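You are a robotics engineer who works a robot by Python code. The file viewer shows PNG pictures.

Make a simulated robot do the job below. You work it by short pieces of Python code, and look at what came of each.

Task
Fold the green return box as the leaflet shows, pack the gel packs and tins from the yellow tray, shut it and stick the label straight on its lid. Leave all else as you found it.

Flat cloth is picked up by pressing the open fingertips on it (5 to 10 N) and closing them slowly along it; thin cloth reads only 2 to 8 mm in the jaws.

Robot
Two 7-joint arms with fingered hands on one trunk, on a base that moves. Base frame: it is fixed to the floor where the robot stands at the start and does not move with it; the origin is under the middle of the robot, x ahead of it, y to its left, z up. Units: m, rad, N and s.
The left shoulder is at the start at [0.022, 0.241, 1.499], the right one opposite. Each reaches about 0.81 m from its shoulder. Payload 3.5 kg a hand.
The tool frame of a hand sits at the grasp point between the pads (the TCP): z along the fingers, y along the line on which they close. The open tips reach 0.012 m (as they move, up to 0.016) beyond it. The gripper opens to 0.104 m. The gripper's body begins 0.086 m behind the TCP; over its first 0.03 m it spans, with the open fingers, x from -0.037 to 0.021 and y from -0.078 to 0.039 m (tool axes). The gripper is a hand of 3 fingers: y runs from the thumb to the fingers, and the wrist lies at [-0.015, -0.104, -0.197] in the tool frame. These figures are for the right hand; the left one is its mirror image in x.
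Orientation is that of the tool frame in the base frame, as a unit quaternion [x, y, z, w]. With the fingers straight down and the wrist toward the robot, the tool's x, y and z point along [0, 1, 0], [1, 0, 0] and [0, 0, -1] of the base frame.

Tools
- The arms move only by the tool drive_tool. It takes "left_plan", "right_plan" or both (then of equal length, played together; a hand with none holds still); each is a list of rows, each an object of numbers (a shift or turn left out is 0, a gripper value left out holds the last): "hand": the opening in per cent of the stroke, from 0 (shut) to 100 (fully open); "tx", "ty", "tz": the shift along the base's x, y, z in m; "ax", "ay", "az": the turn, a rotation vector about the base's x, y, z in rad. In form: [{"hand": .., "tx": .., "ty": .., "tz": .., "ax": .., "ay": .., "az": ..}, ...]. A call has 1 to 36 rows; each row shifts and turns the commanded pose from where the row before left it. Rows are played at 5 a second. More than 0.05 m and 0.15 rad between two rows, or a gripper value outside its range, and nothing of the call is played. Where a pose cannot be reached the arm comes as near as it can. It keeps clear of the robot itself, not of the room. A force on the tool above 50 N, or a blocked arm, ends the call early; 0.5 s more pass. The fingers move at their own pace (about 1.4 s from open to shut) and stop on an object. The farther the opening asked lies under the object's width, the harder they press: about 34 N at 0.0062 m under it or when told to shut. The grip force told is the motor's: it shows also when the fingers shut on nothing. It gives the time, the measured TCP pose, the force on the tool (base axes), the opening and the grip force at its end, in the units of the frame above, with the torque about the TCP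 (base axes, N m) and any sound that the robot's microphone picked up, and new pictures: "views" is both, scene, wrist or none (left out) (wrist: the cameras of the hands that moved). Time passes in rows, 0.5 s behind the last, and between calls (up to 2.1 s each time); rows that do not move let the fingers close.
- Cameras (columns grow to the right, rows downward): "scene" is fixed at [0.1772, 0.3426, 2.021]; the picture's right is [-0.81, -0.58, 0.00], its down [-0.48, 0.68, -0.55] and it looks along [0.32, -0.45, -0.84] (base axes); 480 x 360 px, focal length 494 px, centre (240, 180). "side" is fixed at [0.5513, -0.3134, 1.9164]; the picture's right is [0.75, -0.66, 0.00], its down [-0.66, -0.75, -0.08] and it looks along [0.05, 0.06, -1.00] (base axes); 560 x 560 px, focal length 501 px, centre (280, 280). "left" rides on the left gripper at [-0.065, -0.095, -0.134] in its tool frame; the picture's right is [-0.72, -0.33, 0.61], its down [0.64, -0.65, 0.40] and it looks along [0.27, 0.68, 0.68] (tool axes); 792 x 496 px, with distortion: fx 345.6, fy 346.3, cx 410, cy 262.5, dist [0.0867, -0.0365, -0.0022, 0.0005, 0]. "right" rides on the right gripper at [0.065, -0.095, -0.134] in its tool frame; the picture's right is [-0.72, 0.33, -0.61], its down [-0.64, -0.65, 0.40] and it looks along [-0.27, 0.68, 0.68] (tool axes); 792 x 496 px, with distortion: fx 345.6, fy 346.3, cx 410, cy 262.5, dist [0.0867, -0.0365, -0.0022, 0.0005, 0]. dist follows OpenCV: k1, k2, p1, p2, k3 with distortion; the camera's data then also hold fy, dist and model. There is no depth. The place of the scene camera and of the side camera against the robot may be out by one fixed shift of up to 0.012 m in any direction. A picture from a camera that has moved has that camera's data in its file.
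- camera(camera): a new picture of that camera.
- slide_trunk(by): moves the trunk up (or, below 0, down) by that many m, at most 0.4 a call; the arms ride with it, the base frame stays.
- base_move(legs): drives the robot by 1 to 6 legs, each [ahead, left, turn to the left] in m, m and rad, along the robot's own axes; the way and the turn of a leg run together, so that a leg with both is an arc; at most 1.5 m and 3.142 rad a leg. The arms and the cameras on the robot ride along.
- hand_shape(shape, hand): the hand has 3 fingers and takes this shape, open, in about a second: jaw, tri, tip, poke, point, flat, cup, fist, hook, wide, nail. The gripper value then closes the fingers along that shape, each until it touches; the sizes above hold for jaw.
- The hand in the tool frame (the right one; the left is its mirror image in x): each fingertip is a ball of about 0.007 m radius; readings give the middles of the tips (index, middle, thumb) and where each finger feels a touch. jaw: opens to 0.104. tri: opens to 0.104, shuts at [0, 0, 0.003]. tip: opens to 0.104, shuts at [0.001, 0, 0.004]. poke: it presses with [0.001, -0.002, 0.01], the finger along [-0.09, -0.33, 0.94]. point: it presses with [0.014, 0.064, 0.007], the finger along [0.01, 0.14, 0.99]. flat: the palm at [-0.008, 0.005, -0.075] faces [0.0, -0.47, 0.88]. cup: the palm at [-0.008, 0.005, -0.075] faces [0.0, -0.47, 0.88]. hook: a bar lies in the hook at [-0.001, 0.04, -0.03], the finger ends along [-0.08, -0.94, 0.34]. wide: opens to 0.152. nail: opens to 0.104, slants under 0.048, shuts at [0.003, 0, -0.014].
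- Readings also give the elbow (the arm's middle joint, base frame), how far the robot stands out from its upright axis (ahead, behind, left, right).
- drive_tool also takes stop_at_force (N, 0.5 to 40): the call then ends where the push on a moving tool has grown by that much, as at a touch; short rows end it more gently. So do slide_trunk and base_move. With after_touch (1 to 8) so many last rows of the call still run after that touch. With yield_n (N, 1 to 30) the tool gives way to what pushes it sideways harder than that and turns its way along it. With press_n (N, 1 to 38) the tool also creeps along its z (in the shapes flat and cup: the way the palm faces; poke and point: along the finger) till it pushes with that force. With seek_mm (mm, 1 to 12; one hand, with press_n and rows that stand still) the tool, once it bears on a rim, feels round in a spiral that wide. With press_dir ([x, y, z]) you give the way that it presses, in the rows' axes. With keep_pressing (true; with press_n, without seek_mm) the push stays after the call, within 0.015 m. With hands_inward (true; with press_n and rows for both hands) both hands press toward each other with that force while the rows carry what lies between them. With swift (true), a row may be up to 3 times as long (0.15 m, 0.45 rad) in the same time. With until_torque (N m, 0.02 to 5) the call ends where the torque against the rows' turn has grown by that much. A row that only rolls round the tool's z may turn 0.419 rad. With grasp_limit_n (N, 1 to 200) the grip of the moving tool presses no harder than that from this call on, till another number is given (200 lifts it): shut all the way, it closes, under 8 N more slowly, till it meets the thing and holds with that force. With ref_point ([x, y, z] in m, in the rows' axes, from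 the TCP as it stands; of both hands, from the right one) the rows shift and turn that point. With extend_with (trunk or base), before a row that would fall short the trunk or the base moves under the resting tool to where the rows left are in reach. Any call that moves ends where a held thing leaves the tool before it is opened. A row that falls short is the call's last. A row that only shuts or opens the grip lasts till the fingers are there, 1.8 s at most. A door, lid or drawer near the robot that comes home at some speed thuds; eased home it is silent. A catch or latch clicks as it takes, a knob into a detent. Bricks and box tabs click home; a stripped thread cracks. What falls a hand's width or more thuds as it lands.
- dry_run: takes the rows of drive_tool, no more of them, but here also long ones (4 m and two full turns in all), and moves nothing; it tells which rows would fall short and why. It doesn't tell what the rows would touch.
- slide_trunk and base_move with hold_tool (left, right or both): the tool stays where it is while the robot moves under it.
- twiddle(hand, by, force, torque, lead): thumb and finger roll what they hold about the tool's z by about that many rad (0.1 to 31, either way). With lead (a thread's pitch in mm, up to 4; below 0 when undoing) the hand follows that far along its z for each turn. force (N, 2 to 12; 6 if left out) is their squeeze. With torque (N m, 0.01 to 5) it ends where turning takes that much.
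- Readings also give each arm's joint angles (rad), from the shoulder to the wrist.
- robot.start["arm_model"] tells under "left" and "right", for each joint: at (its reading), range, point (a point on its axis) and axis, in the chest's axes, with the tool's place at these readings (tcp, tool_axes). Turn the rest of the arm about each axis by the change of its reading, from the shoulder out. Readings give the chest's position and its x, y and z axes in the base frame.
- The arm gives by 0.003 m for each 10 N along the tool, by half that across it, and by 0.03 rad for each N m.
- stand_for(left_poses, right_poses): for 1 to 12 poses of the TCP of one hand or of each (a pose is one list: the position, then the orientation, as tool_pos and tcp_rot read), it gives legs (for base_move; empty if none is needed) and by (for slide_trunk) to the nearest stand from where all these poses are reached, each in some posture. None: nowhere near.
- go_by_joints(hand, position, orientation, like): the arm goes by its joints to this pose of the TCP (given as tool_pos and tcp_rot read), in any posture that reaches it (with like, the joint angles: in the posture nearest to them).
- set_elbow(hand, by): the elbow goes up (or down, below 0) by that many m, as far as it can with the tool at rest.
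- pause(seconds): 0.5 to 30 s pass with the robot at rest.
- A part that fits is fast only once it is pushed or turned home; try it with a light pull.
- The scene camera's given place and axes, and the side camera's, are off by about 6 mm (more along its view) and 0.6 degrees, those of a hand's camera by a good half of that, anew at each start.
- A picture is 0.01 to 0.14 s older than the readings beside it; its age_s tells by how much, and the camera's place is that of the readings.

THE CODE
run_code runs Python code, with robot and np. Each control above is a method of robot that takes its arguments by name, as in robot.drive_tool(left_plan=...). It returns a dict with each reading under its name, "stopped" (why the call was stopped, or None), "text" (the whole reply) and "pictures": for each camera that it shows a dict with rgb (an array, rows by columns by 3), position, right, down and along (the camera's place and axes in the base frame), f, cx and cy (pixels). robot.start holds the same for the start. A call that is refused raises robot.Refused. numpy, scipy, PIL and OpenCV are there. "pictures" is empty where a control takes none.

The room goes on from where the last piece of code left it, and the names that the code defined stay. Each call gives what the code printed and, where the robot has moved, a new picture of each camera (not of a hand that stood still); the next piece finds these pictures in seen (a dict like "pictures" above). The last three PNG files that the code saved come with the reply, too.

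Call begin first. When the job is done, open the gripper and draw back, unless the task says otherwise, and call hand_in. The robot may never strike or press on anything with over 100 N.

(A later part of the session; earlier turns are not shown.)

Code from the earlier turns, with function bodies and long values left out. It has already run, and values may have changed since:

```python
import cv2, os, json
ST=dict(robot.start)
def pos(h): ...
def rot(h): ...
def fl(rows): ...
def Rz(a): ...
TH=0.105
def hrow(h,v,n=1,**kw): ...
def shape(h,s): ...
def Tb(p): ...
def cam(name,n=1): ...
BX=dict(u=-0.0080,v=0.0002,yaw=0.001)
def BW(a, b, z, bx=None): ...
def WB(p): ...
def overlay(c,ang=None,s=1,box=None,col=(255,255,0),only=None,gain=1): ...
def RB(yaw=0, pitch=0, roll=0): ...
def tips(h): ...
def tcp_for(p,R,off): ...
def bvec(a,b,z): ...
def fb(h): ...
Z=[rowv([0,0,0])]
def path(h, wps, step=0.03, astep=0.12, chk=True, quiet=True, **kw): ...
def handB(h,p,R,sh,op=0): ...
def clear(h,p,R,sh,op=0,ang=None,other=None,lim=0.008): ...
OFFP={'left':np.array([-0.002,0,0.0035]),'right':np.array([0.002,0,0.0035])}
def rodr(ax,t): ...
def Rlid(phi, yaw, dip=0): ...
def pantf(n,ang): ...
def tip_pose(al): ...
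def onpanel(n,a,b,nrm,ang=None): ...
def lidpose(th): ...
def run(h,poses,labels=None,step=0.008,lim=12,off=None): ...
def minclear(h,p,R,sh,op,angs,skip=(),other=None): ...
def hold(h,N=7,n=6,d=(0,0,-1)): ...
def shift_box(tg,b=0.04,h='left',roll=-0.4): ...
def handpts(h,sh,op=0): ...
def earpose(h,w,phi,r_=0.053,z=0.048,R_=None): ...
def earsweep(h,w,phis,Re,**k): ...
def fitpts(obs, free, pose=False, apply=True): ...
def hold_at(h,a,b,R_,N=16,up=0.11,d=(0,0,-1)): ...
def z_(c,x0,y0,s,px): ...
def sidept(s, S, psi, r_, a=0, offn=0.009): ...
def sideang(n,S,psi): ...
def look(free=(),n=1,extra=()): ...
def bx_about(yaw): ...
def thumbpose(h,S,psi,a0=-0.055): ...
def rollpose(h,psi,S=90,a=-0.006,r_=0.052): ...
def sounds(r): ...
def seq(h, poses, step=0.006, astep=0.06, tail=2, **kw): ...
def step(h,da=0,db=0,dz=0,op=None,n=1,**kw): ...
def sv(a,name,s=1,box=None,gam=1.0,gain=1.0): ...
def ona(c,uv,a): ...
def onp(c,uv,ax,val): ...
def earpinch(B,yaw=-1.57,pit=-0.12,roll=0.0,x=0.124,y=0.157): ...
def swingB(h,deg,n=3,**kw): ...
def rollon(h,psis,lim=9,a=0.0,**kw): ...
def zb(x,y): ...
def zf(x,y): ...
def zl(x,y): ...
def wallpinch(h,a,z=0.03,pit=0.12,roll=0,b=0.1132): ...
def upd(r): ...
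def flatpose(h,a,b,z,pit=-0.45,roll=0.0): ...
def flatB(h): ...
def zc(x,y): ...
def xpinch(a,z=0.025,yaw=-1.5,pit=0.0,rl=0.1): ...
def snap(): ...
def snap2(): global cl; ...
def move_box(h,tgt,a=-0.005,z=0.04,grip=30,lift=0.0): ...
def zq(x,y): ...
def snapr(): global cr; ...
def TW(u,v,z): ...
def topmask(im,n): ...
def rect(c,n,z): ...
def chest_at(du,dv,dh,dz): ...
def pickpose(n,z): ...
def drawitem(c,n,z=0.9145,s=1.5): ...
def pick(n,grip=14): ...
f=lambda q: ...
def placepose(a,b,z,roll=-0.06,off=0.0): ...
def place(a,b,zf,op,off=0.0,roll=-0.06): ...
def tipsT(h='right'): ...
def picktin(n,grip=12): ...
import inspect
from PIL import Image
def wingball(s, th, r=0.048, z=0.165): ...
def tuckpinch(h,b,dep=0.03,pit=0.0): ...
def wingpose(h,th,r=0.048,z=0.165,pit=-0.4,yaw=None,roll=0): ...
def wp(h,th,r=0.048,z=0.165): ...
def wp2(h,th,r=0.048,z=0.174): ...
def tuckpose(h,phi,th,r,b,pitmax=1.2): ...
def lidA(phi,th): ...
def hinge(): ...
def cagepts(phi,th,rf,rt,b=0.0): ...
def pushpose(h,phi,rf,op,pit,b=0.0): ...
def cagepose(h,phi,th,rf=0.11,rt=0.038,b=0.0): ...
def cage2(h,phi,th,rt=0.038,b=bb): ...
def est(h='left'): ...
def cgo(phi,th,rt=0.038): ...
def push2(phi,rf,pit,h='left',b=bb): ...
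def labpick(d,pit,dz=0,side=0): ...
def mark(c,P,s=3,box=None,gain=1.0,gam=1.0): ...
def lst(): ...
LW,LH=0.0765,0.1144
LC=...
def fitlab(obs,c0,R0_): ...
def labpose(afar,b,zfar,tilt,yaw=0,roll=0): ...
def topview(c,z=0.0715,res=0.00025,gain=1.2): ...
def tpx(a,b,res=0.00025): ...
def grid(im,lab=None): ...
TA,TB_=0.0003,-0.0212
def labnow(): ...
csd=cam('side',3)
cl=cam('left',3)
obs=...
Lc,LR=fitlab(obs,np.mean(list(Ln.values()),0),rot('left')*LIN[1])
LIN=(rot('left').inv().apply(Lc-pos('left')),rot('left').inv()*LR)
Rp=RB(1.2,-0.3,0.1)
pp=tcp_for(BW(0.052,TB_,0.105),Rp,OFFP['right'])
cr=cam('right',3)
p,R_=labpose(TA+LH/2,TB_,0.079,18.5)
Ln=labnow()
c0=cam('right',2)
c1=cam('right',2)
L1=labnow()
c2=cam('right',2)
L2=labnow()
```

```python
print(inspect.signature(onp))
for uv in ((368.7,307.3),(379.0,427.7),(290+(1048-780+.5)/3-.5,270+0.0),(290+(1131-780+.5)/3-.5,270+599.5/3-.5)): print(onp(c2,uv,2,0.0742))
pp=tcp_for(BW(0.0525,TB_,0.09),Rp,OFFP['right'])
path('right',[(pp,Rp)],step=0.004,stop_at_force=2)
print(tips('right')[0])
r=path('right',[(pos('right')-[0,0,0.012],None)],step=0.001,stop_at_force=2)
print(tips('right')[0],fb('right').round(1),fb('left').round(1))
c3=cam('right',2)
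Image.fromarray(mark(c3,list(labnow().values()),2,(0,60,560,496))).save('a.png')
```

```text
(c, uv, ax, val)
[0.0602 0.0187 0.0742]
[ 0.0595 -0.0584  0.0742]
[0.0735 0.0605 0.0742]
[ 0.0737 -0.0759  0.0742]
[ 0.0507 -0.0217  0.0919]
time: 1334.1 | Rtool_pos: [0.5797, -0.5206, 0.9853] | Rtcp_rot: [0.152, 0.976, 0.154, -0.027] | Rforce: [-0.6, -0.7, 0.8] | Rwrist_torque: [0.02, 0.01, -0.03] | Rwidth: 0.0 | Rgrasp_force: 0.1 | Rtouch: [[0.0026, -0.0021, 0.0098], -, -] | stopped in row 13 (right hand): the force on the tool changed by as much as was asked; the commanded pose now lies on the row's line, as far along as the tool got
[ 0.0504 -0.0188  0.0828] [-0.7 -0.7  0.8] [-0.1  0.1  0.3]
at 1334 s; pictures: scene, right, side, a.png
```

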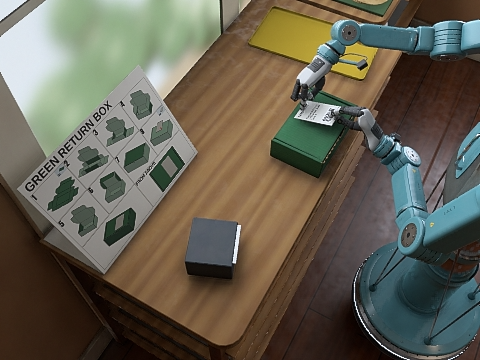

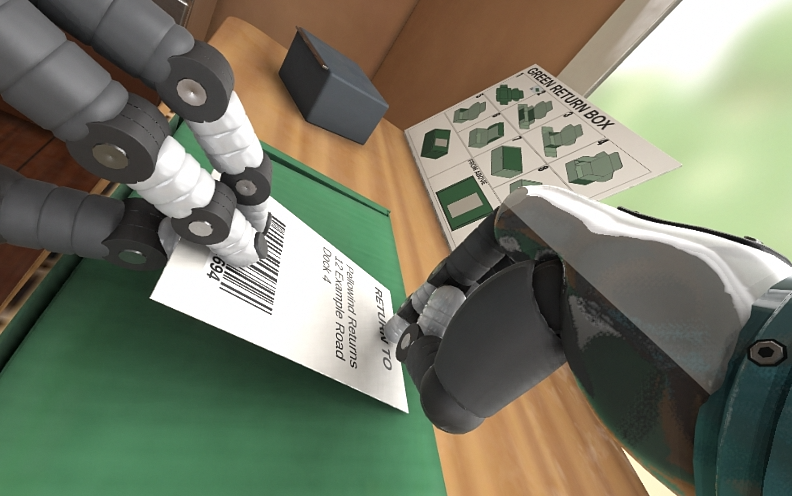

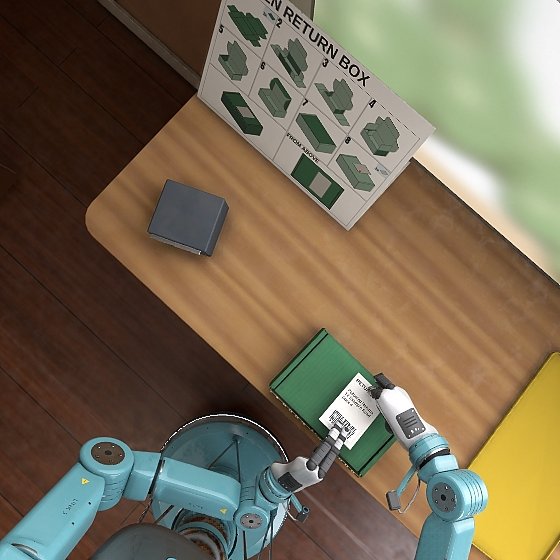

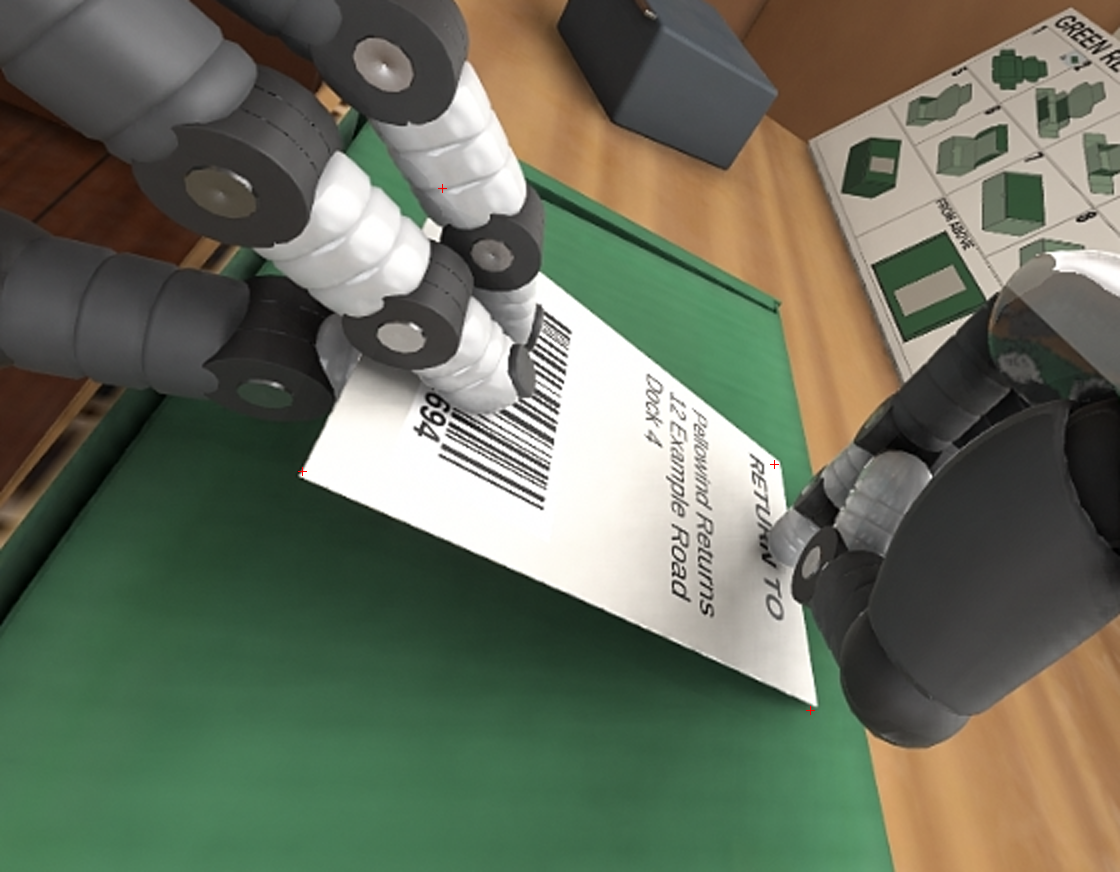

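```python
hold('right',3.0,n=6)
print(fb('left').round(1))
r=upd(robot.drive_tool(left_plan=[{'hand':9.0}]*2,grasp_limit_n=200)); print(r['stopped'],tips('left'),fb('left').round(1))
c4=cam('right',1)
d=bvec(-0.003,0,0.0)
r=upd(robot.drive_tool(left_plan=fl([dict(tx=d[0],ty=d[1],tz=0.0)]*10)+Z*2,stop_at_force=4)); print(r['stopped'],tips('left'),fb('left').round(1),fb('right').round(1),tips('right')[0])
c5=cam('right',2)
Image.fromarray(np.hstack([mark(c,[pos('left')],1.5,(0,60,480,496)) for c in (c4,c5)])).save('a.png')
```

```text
hold right [ 0.4 -0.4  2.6] [ 0.0512 -0.0184  0.0821] [0.0021, 0.001, 0.0035]
[ 0.1 -0.1 -0.2]
None [[-0.0345 -0.0288  0.1158]
 [-0.0347 -0.0124  0.1151]
 [-0.0425 -0.0231  0.0897]] [-0.3 -0.1 -0.1]
None [[-0.0649 -0.0289  0.1175]
 [-0.0651 -0.0126  0.1168]
 [-0.0715 -0.0224  0.094 ]] [-0.2  0.1 -0.1] [-0.3  0.1  1.6] [ 0.0516 -0.0213  0.0801]
at 1340 s; pictures: scene, right, left, side, a.png
```

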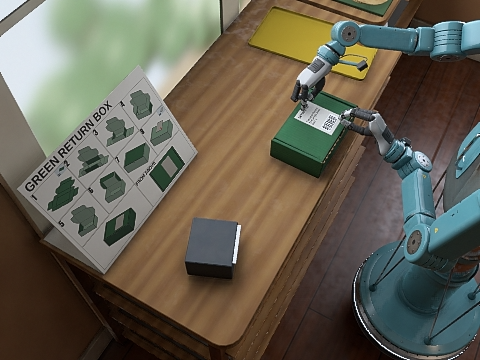

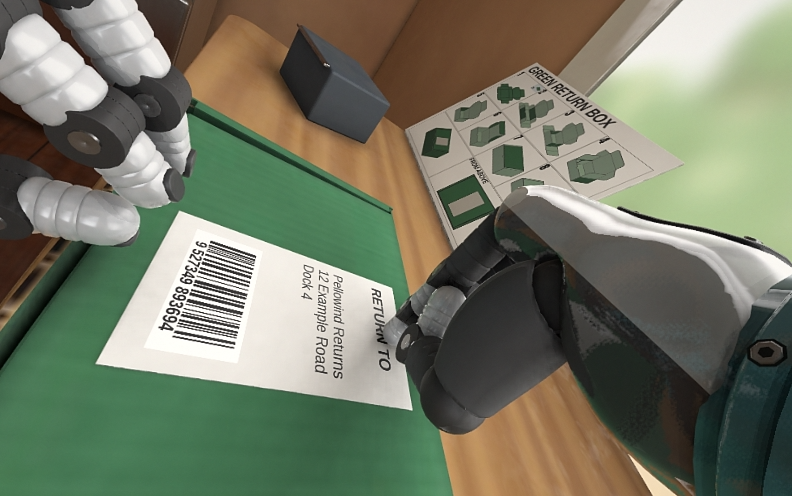

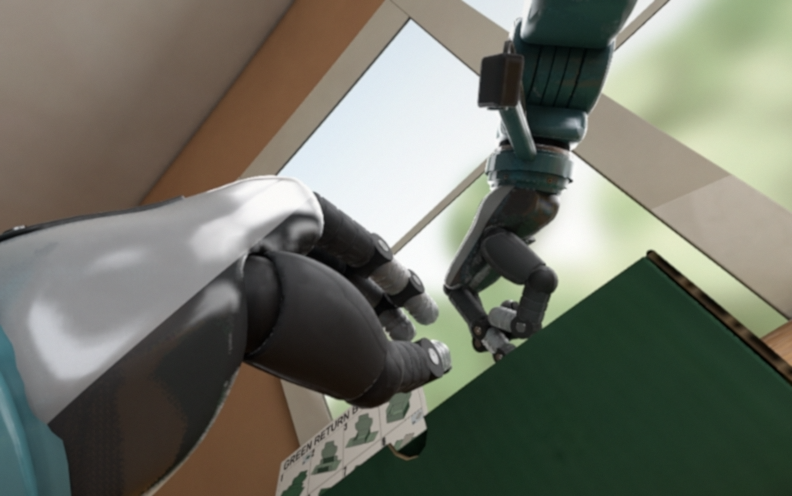

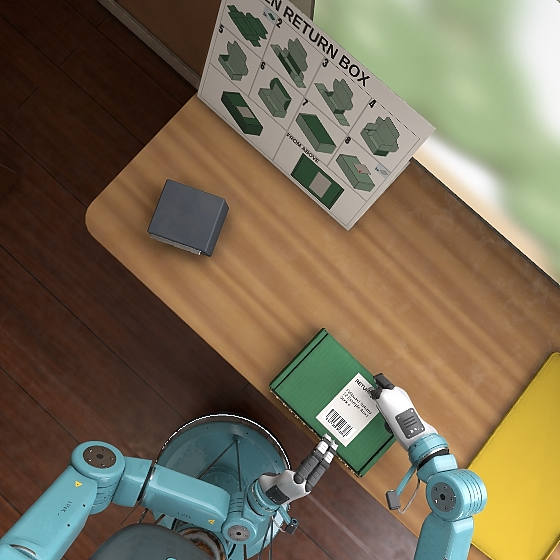

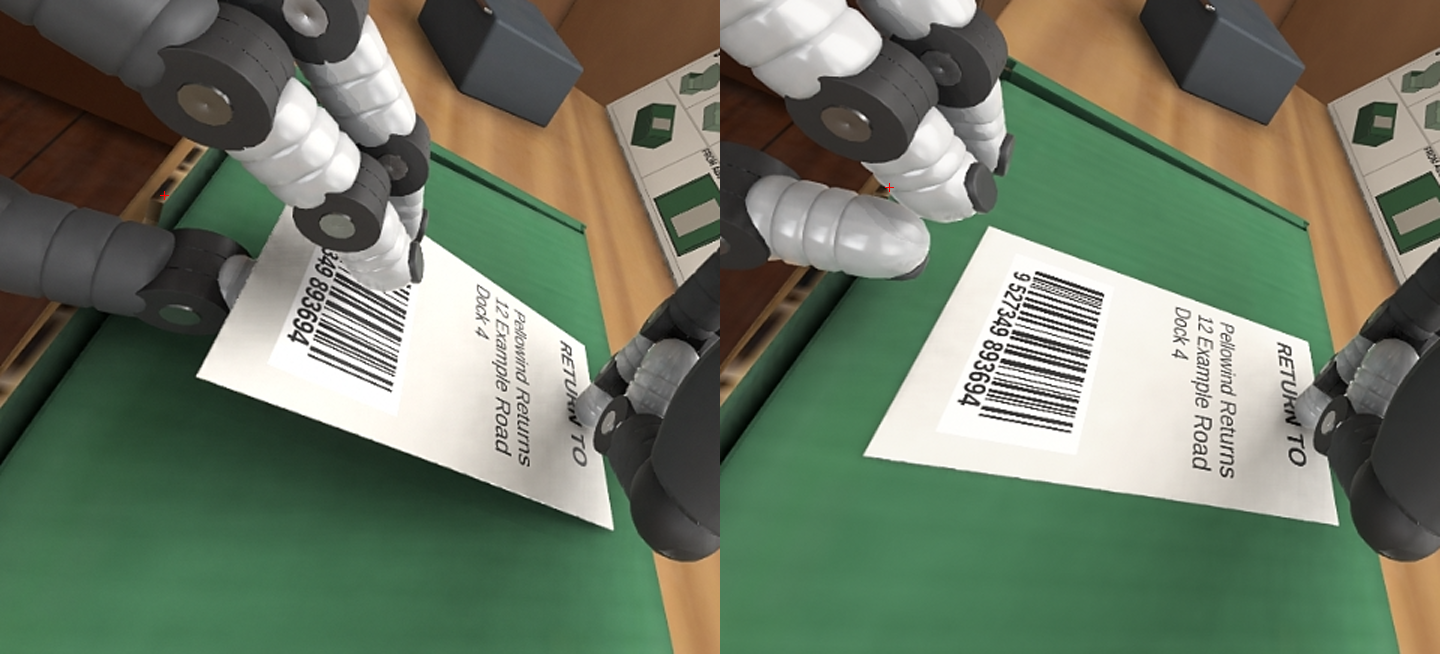

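```python
path('left',[(pos('left')+bvec(-0.04,0.01,0.0),None),(pos('left')+bvec(-0.05,0.2,0.05),None)],step=0.015)
cr=cam('right',3); csd=cam('side',4)
print(fb('right').round(1))
Image.fromarray(np.vstack([grid(topview(csd,gain=1),(TA,TB_)),grid(topview(cr,0.0725,gain=1),(TA,TB_))])).save('a.png')
```

```text
[-0.6 -0.8  2.5]
at 1344 s; pictures: scene, left, side, a.png
```

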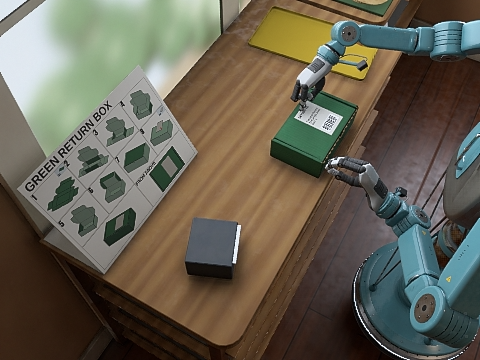

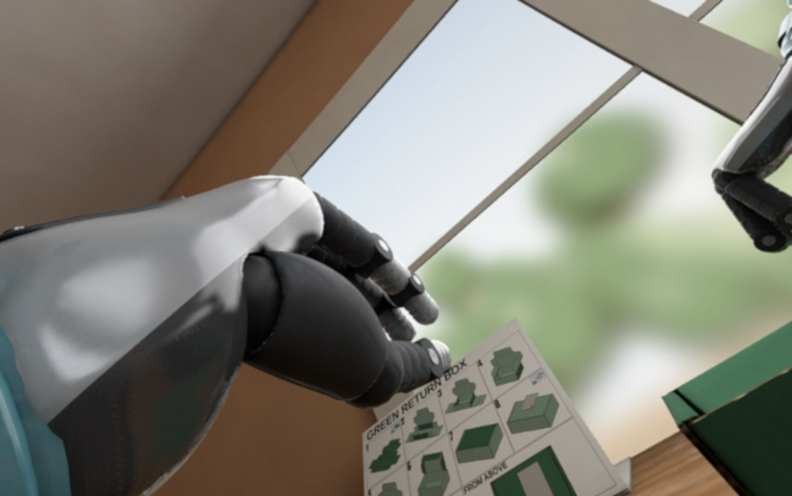

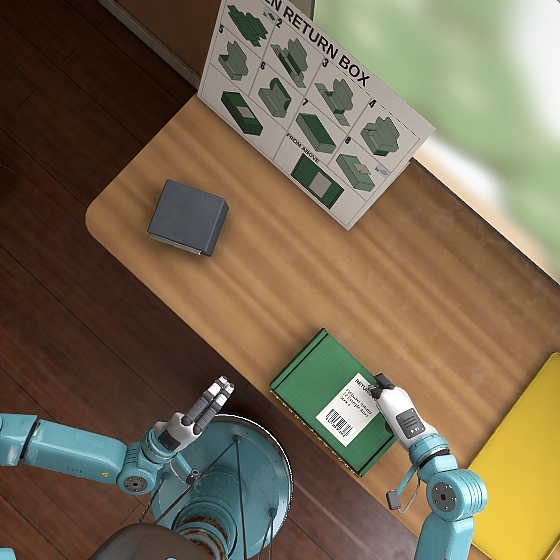

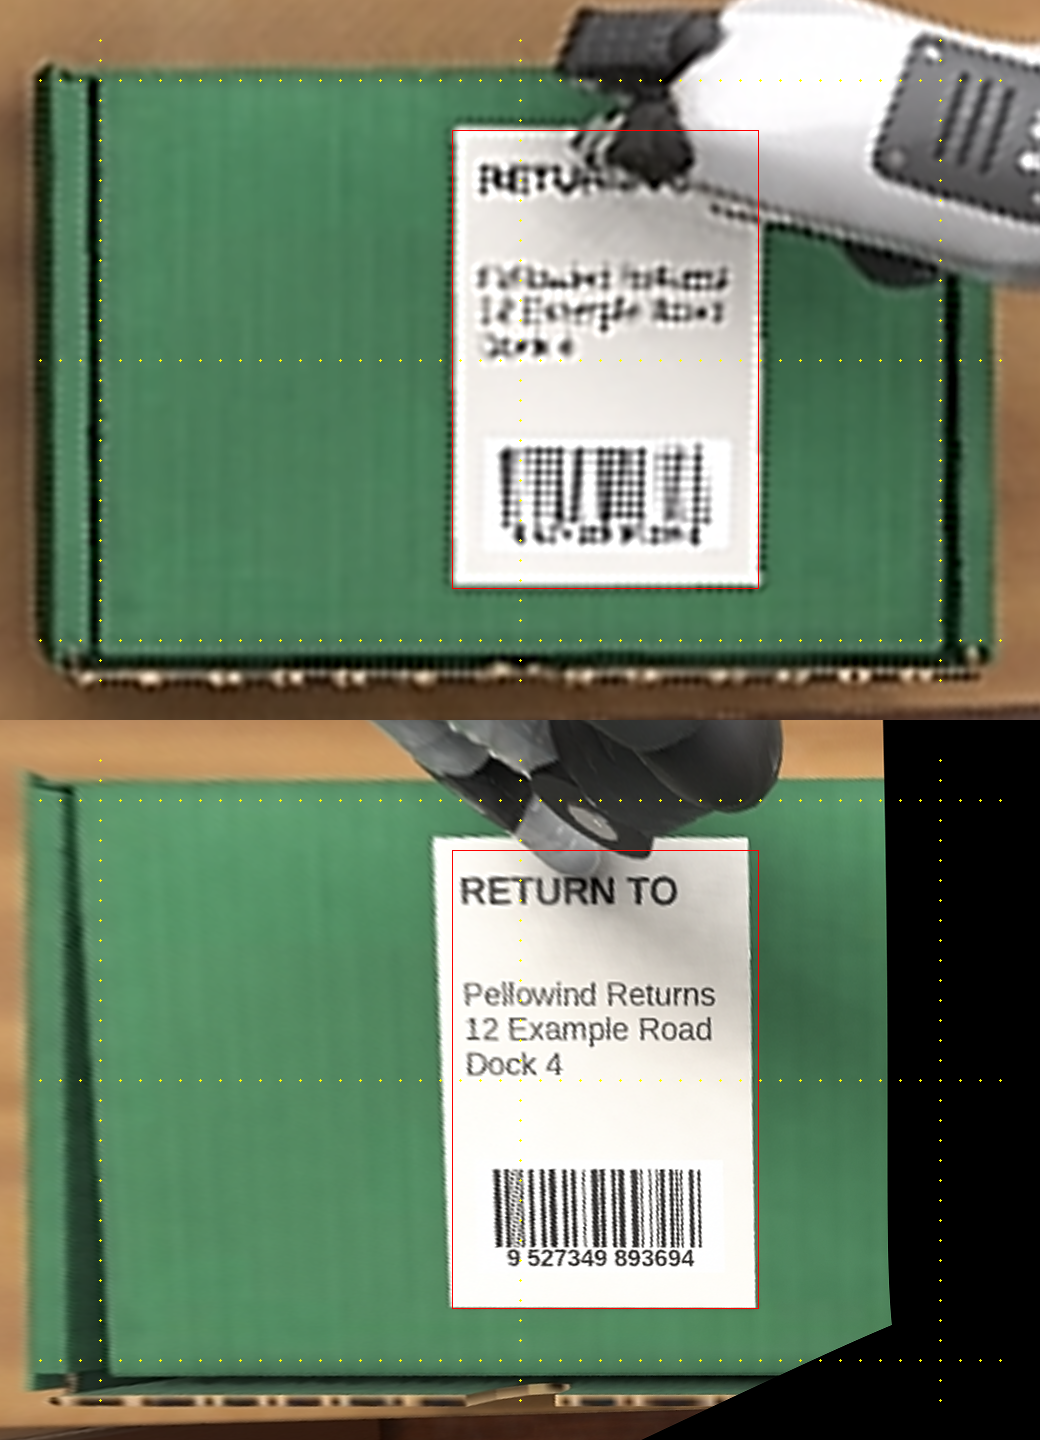

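```python
def zs(a): return 0.0805+(a-0.051)*0.03
def pressnow(N=8,n=10):
    r=upd(robot.drive_tool(right_plan=[{'tz':0.0}]*n,press_n=N,press_dir=[0,0,-1])); 
    print(tips('right')[0],fb('right').round(1),r['stopped'] or '')
    upd(robot.drive_tool(right_plan=[{'tz':0.008}]*3))
def dab(a,b,N=8):
    p=tcp_for(BW(a,b,zs(a)+0.002),Rp,OFFP['right'])
    path('right',[(p+[0,0,0.012],Rp)],step=0.02)
    path('right',[(p,Rp)],step=0.004,stop_at_force=3)
    pressnow(N)
pressnow()
dab(0.001,TB_); 
cr=cam('right',2); csd=cam('side',2)
Image.fromarray(np.vstack([grid(topview(csd,gain=1),(TA,TB_)),grid(topview(cr,0.0725,gain=1),(TA,TB_))])).save('a.png')
```

```text
[ 0.0523 -0.0178  0.0786] [-0.8 -0.9  7. ] 
[ 0.0014 -0.0216  0.0788] [-0.4 -0.5  6.8]
at 1354 s; pictures: scene, right, side, a.png
```

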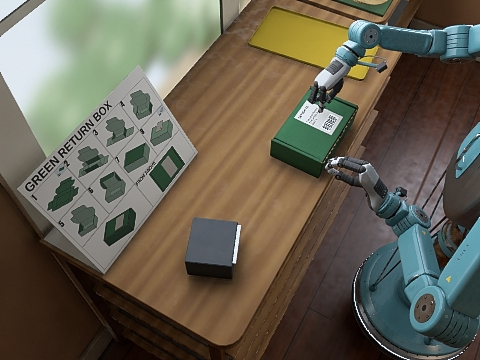

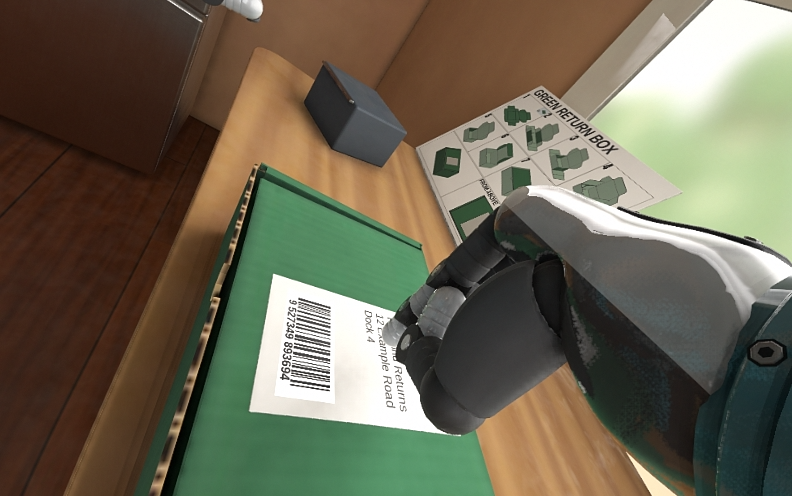

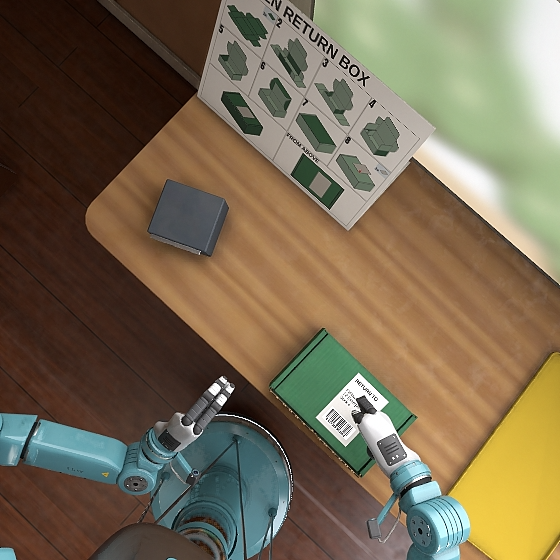

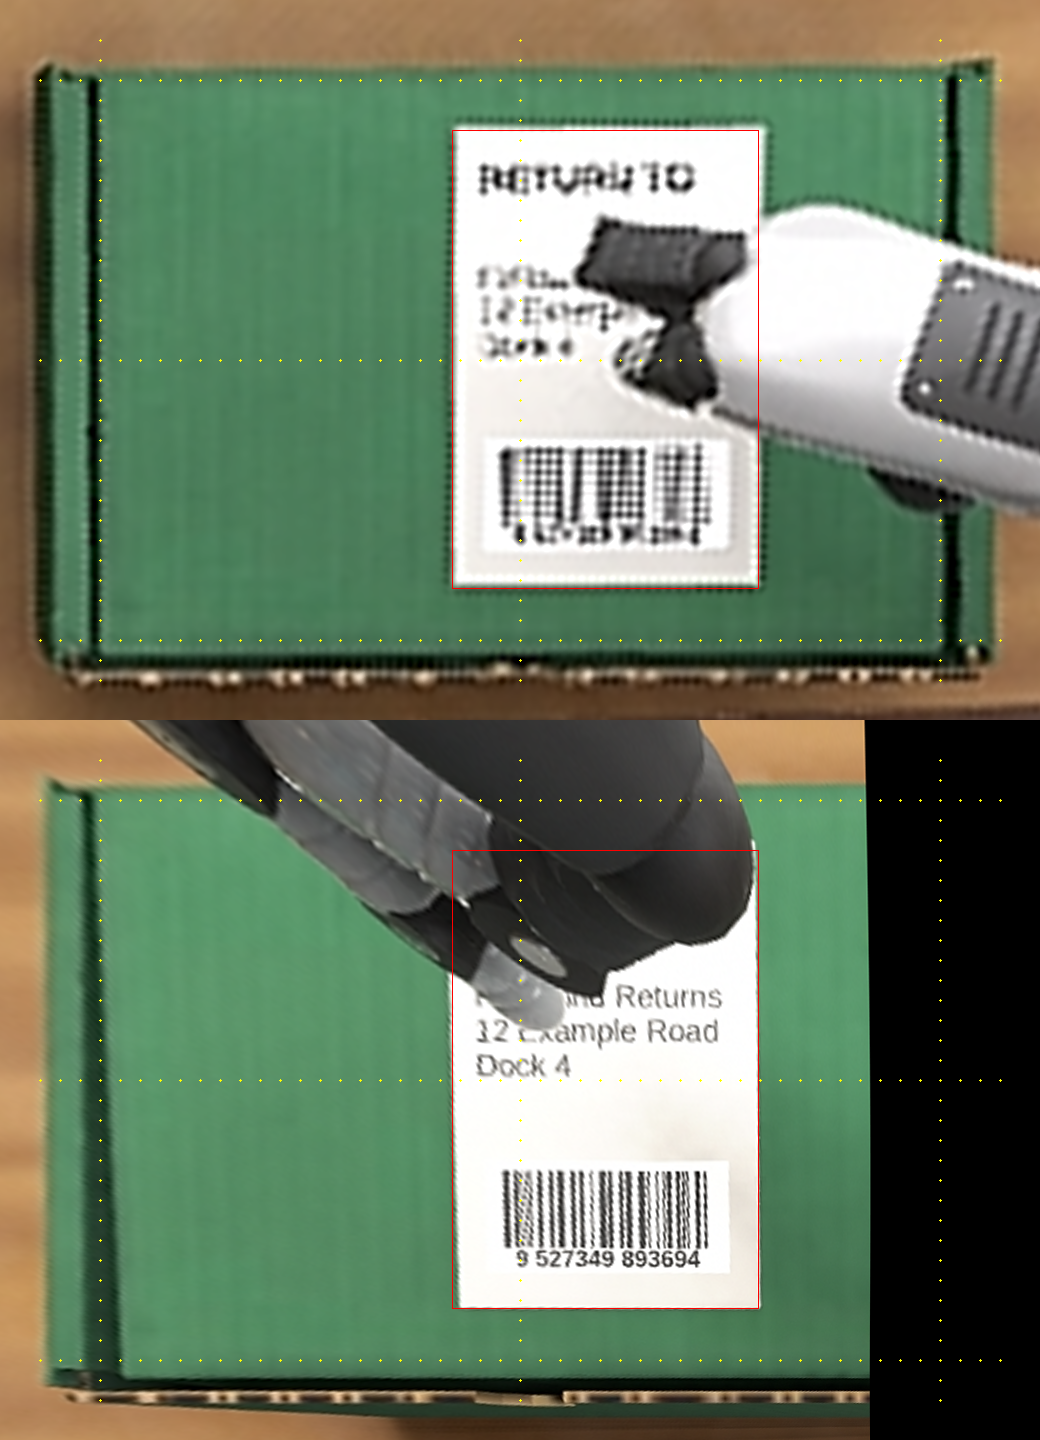

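```python
pts=[]
for i,a in enumerate((-0.045,-0.022,0.001,0.024,0.047)):
    bs=(0.027,0,-0.027) if i%2==0 else (-0.027,0,0.027)
    pts+=[(a,TB_+d) for d in bs]
for a,b in pts: dab(a,b,9)
path('right',[(BW(0.10,-0.15,0.17),RB(1.3,-0.25,0.1))])
cr=cam('right',3); csd=cam('side',4)
Image.fromarray(np.vstack([grid(topview(csd,gain=1),(TA,TB_)),grid(topview(cr,0.0725,gain=1),(TA,TB_))])).save('a.png')
```

```text
[-0.045   0.0072  0.0774] [-1.1 -1.2  8. ] 
[-0.0458 -0.0208  0.0769] [-0.  -0.6  7.8] 
[-0.0447 -0.049   0.0768] [-0.8 -1.6  8. ] 
[-0.0201 -0.0471  0.0779] [-0.9  0.5  7.4] 
[-0.0224 -0.0193  0.0793] [-0.8 -0.4  7.7] 
[-0.021   0.0046  0.078 ] [-1.6 -0.2  7.8] 
[0.0007 0.0057 0.0784] [-1.3 -0.3  7.5] 
[ 0.0005 -0.0229  0.0792] [-0.6 -0.9  7.6] 
[-0.0001 -0.0458  0.0783] [-0.9 -0.3  7.3] 
[ 0.0255 -0.0481  0.0797] [-0.7 -1.4  7.9] 
[ 0.0255 -0.0214  0.0787] [-0.4 -0.7  7.8] 
[0.0253 0.0092 0.0793] [-0.5 -1.7  7.7] 
[0.0464 0.0075 0.08  ] [-0.2 -0.4  7.1] 
[ 0.0481 -0.022   0.0804] [ 0.1 -1.1  7.6] 
[ 0.0481 -0.0454  0.0787] [-1.1 -0.5  7.3]
at 1436 s; pictures: scene, right, side, a.png
```

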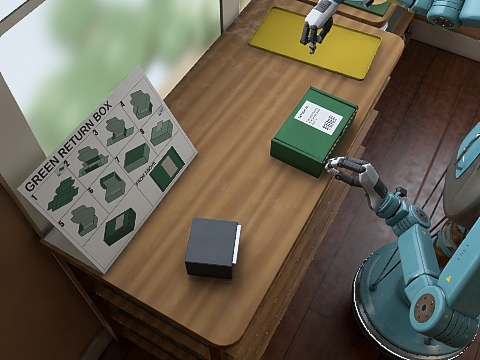

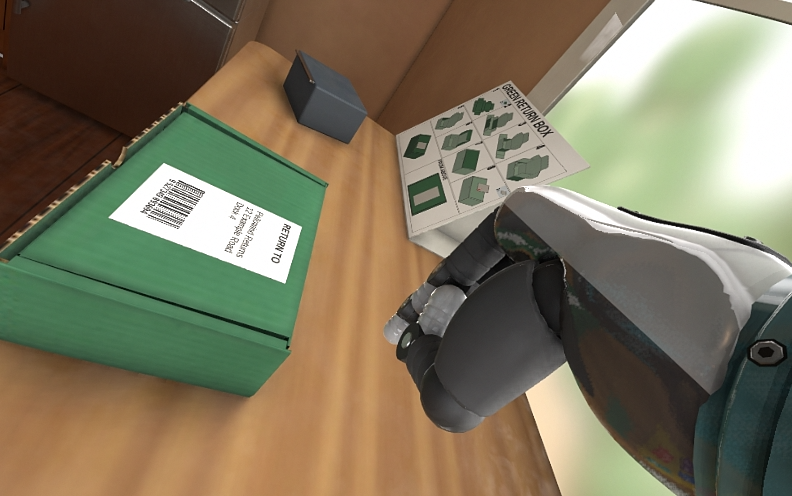

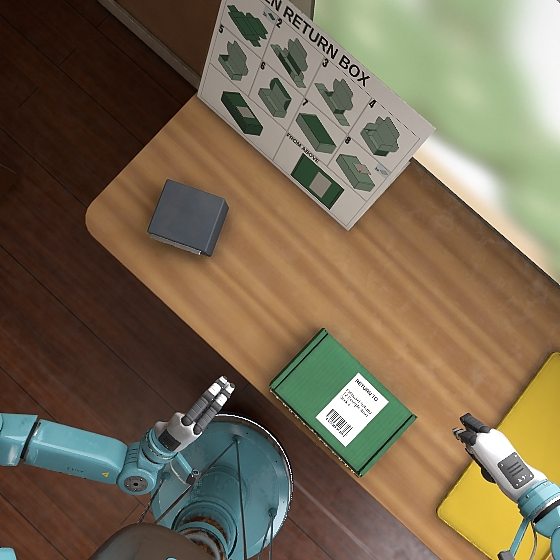

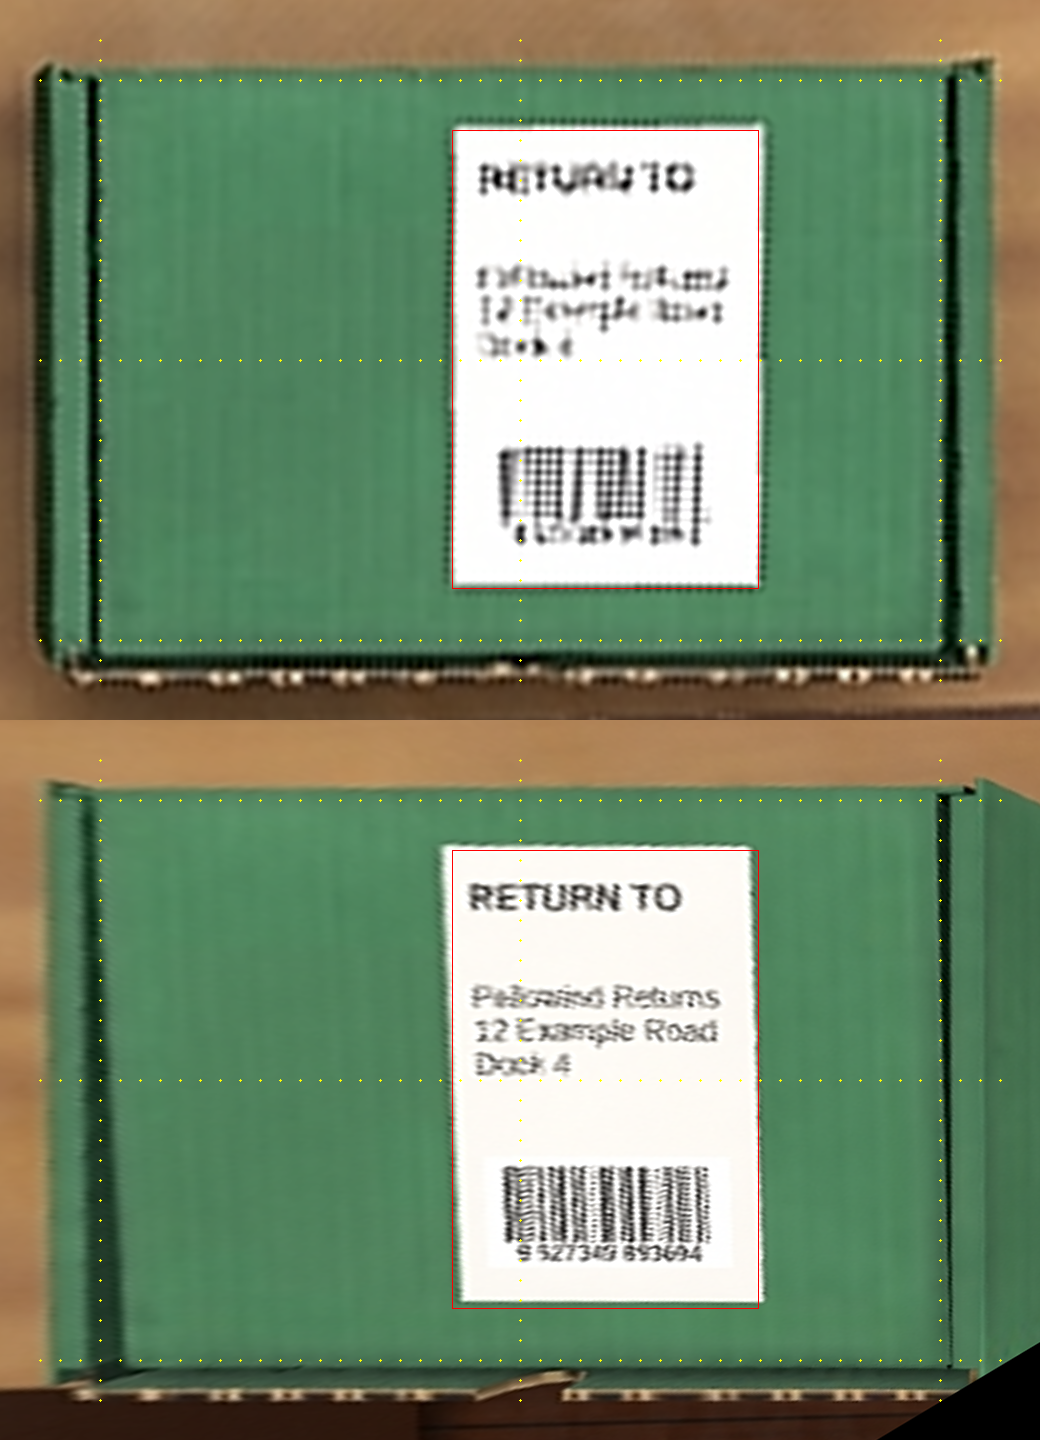

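```python
csd0=csd
p=tcp_for(BW(0.0,TB_+0.01,zs(0)+0.002),Rp,OFFP['right'])
path('right',[(p+[0,0,0.04],Rp),(p+[0,0,0.012],Rp)],step=0.025)
path('right',[(p,Rp)],step=0.004,stop_at_force=3)
upd(robot.drive_tool(right_plan=[{'tz':0.0}]*6,press_n=4,press_dir=[0,0,-1])); print(tips('right')[0],fb('right').round(1))
d=bvec(0.001,0,0)
for k in range(2):
    upd(robot.drive_tool(right_plan=fl([dict(tx=d[0],ty=d[1])]*4)+Z*2)); print(tips('right')[0],fb('right').round(1))
upd(robot.drive_tool(right_plan=[{'tz':0.008}]*3))
path('right',[(BW(0.10,-0.15,0.17),RB(1.3,-0.25,0.1))])
csd=cam('side',4)
Image.fromarray(np.vstack([grid(topview(csd0,gain=1),(TA,TB_)),grid(topview(csd,gain=1),(TA,TB_))])).save('a.png')
```

```text
[ 0.     -0.0102  0.0787] [-0.2 -0.2  2.3]
[ 0.0044 -0.0088  0.0797] [-1.9 -0.8  4.6]
[ 0.0067 -0.0091  0.0791] [-2.8 -0.2  5.7]
at 1446 s; pictures: scene, side, a.png
```

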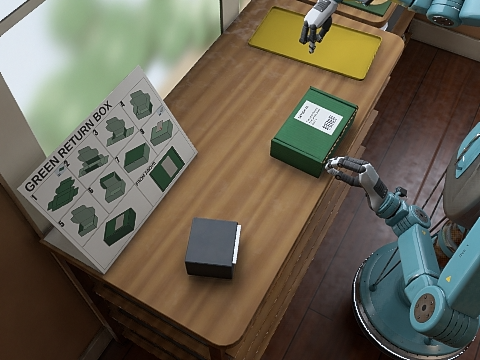

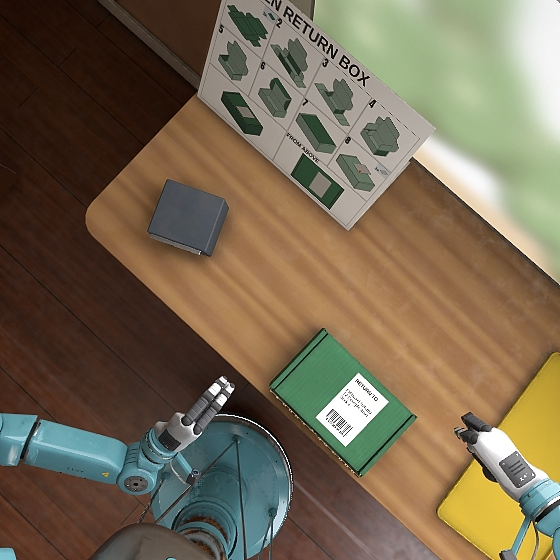

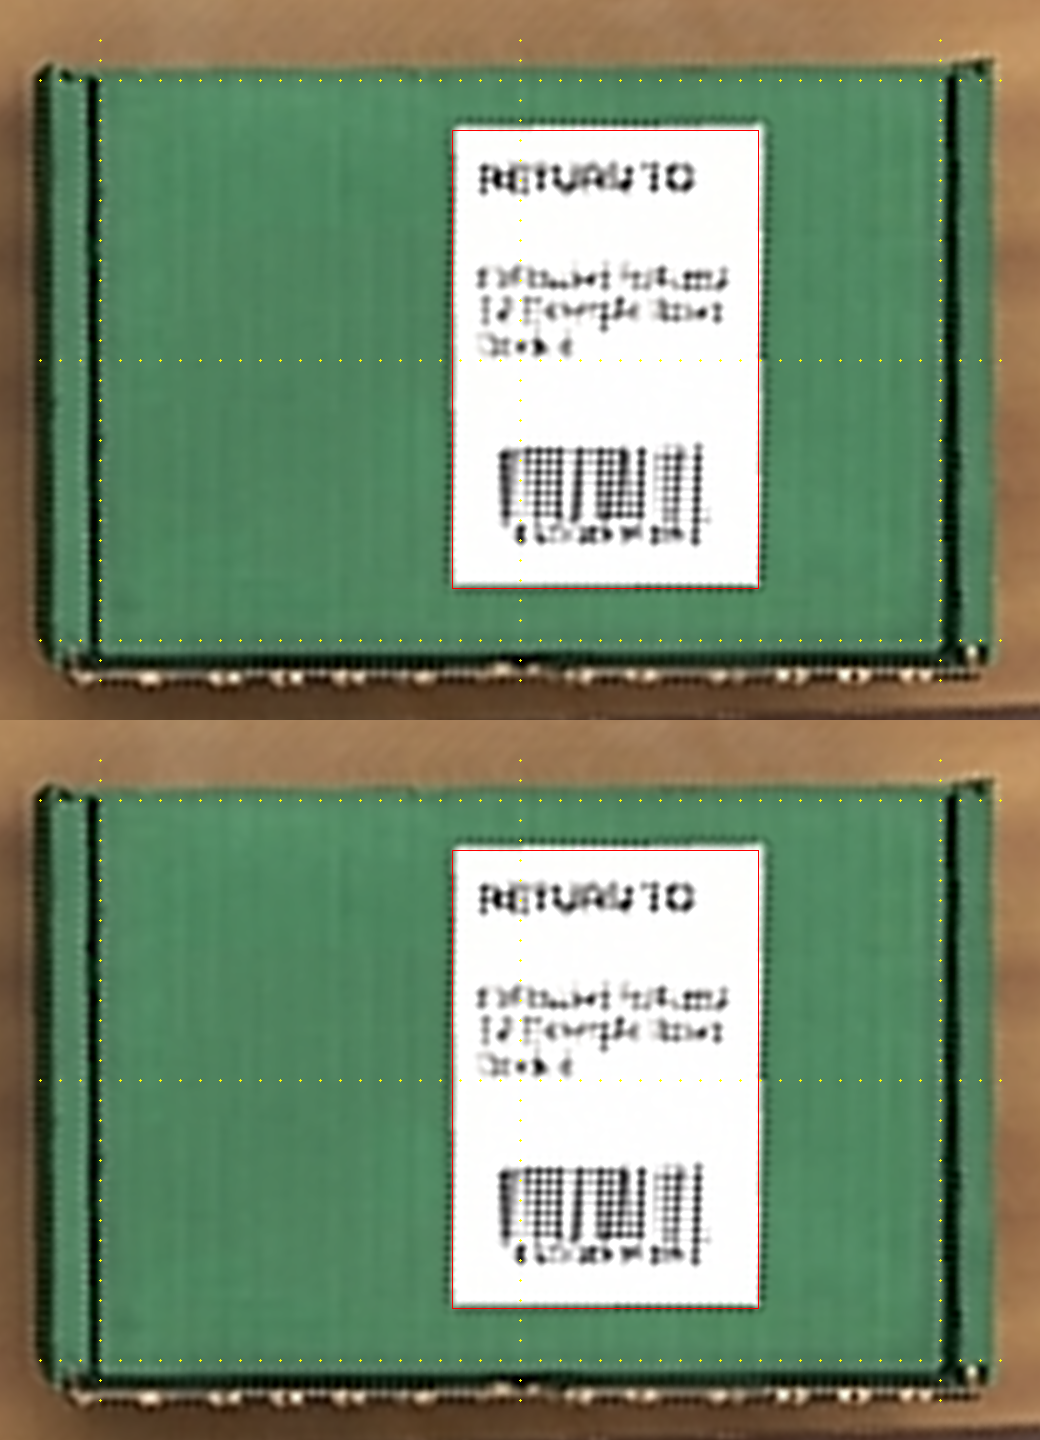

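```python
path('right',[(pos('right')+bvec(-0.05,-0.08,0.08),None)])
shape('right','jaw'); hrow('right',100,n=2); hrow('left',100,n=2)
r=upd(robot.base_move(legs=[[-0.15,0,0]])); print(r['stopped'])
upd(robot.slide_trunk(by=0.08))
upd(robot.pause(seconds=20))
print(Tb(pos('left')),Tb(pos('right')),ST['left_width'],ST['right_width'])
csd=cam('side',4); csc=cam('scene',4)
s0=robot.start['pictures']
Image.fromarray(np.hstack([s0['side']['rgb'],csd['rgb'].astype(np.uint8)])).save('a.png')
Image.fromarray(cv2.resize(np.hstack([s0['scene']['rgb'],csc['rgb'].astype(np.uint8)]),None,fx=1.6,fy=1.6,interpolation=cv2.INTER_CUBIC)).save('b.png')
Image.fromarray(overlay(csc,s=7,box=(250,70,380,190),gain=1.7,only=[])).save('c.png')
```

```text
None
[-0.3602  0.161   1.136 ] [-0.2007 -0.2493  1.229 ] 0.0953 0.0958
at 1482 s; pictures: scene, right, left, side, a.png, b.png, c.png
```

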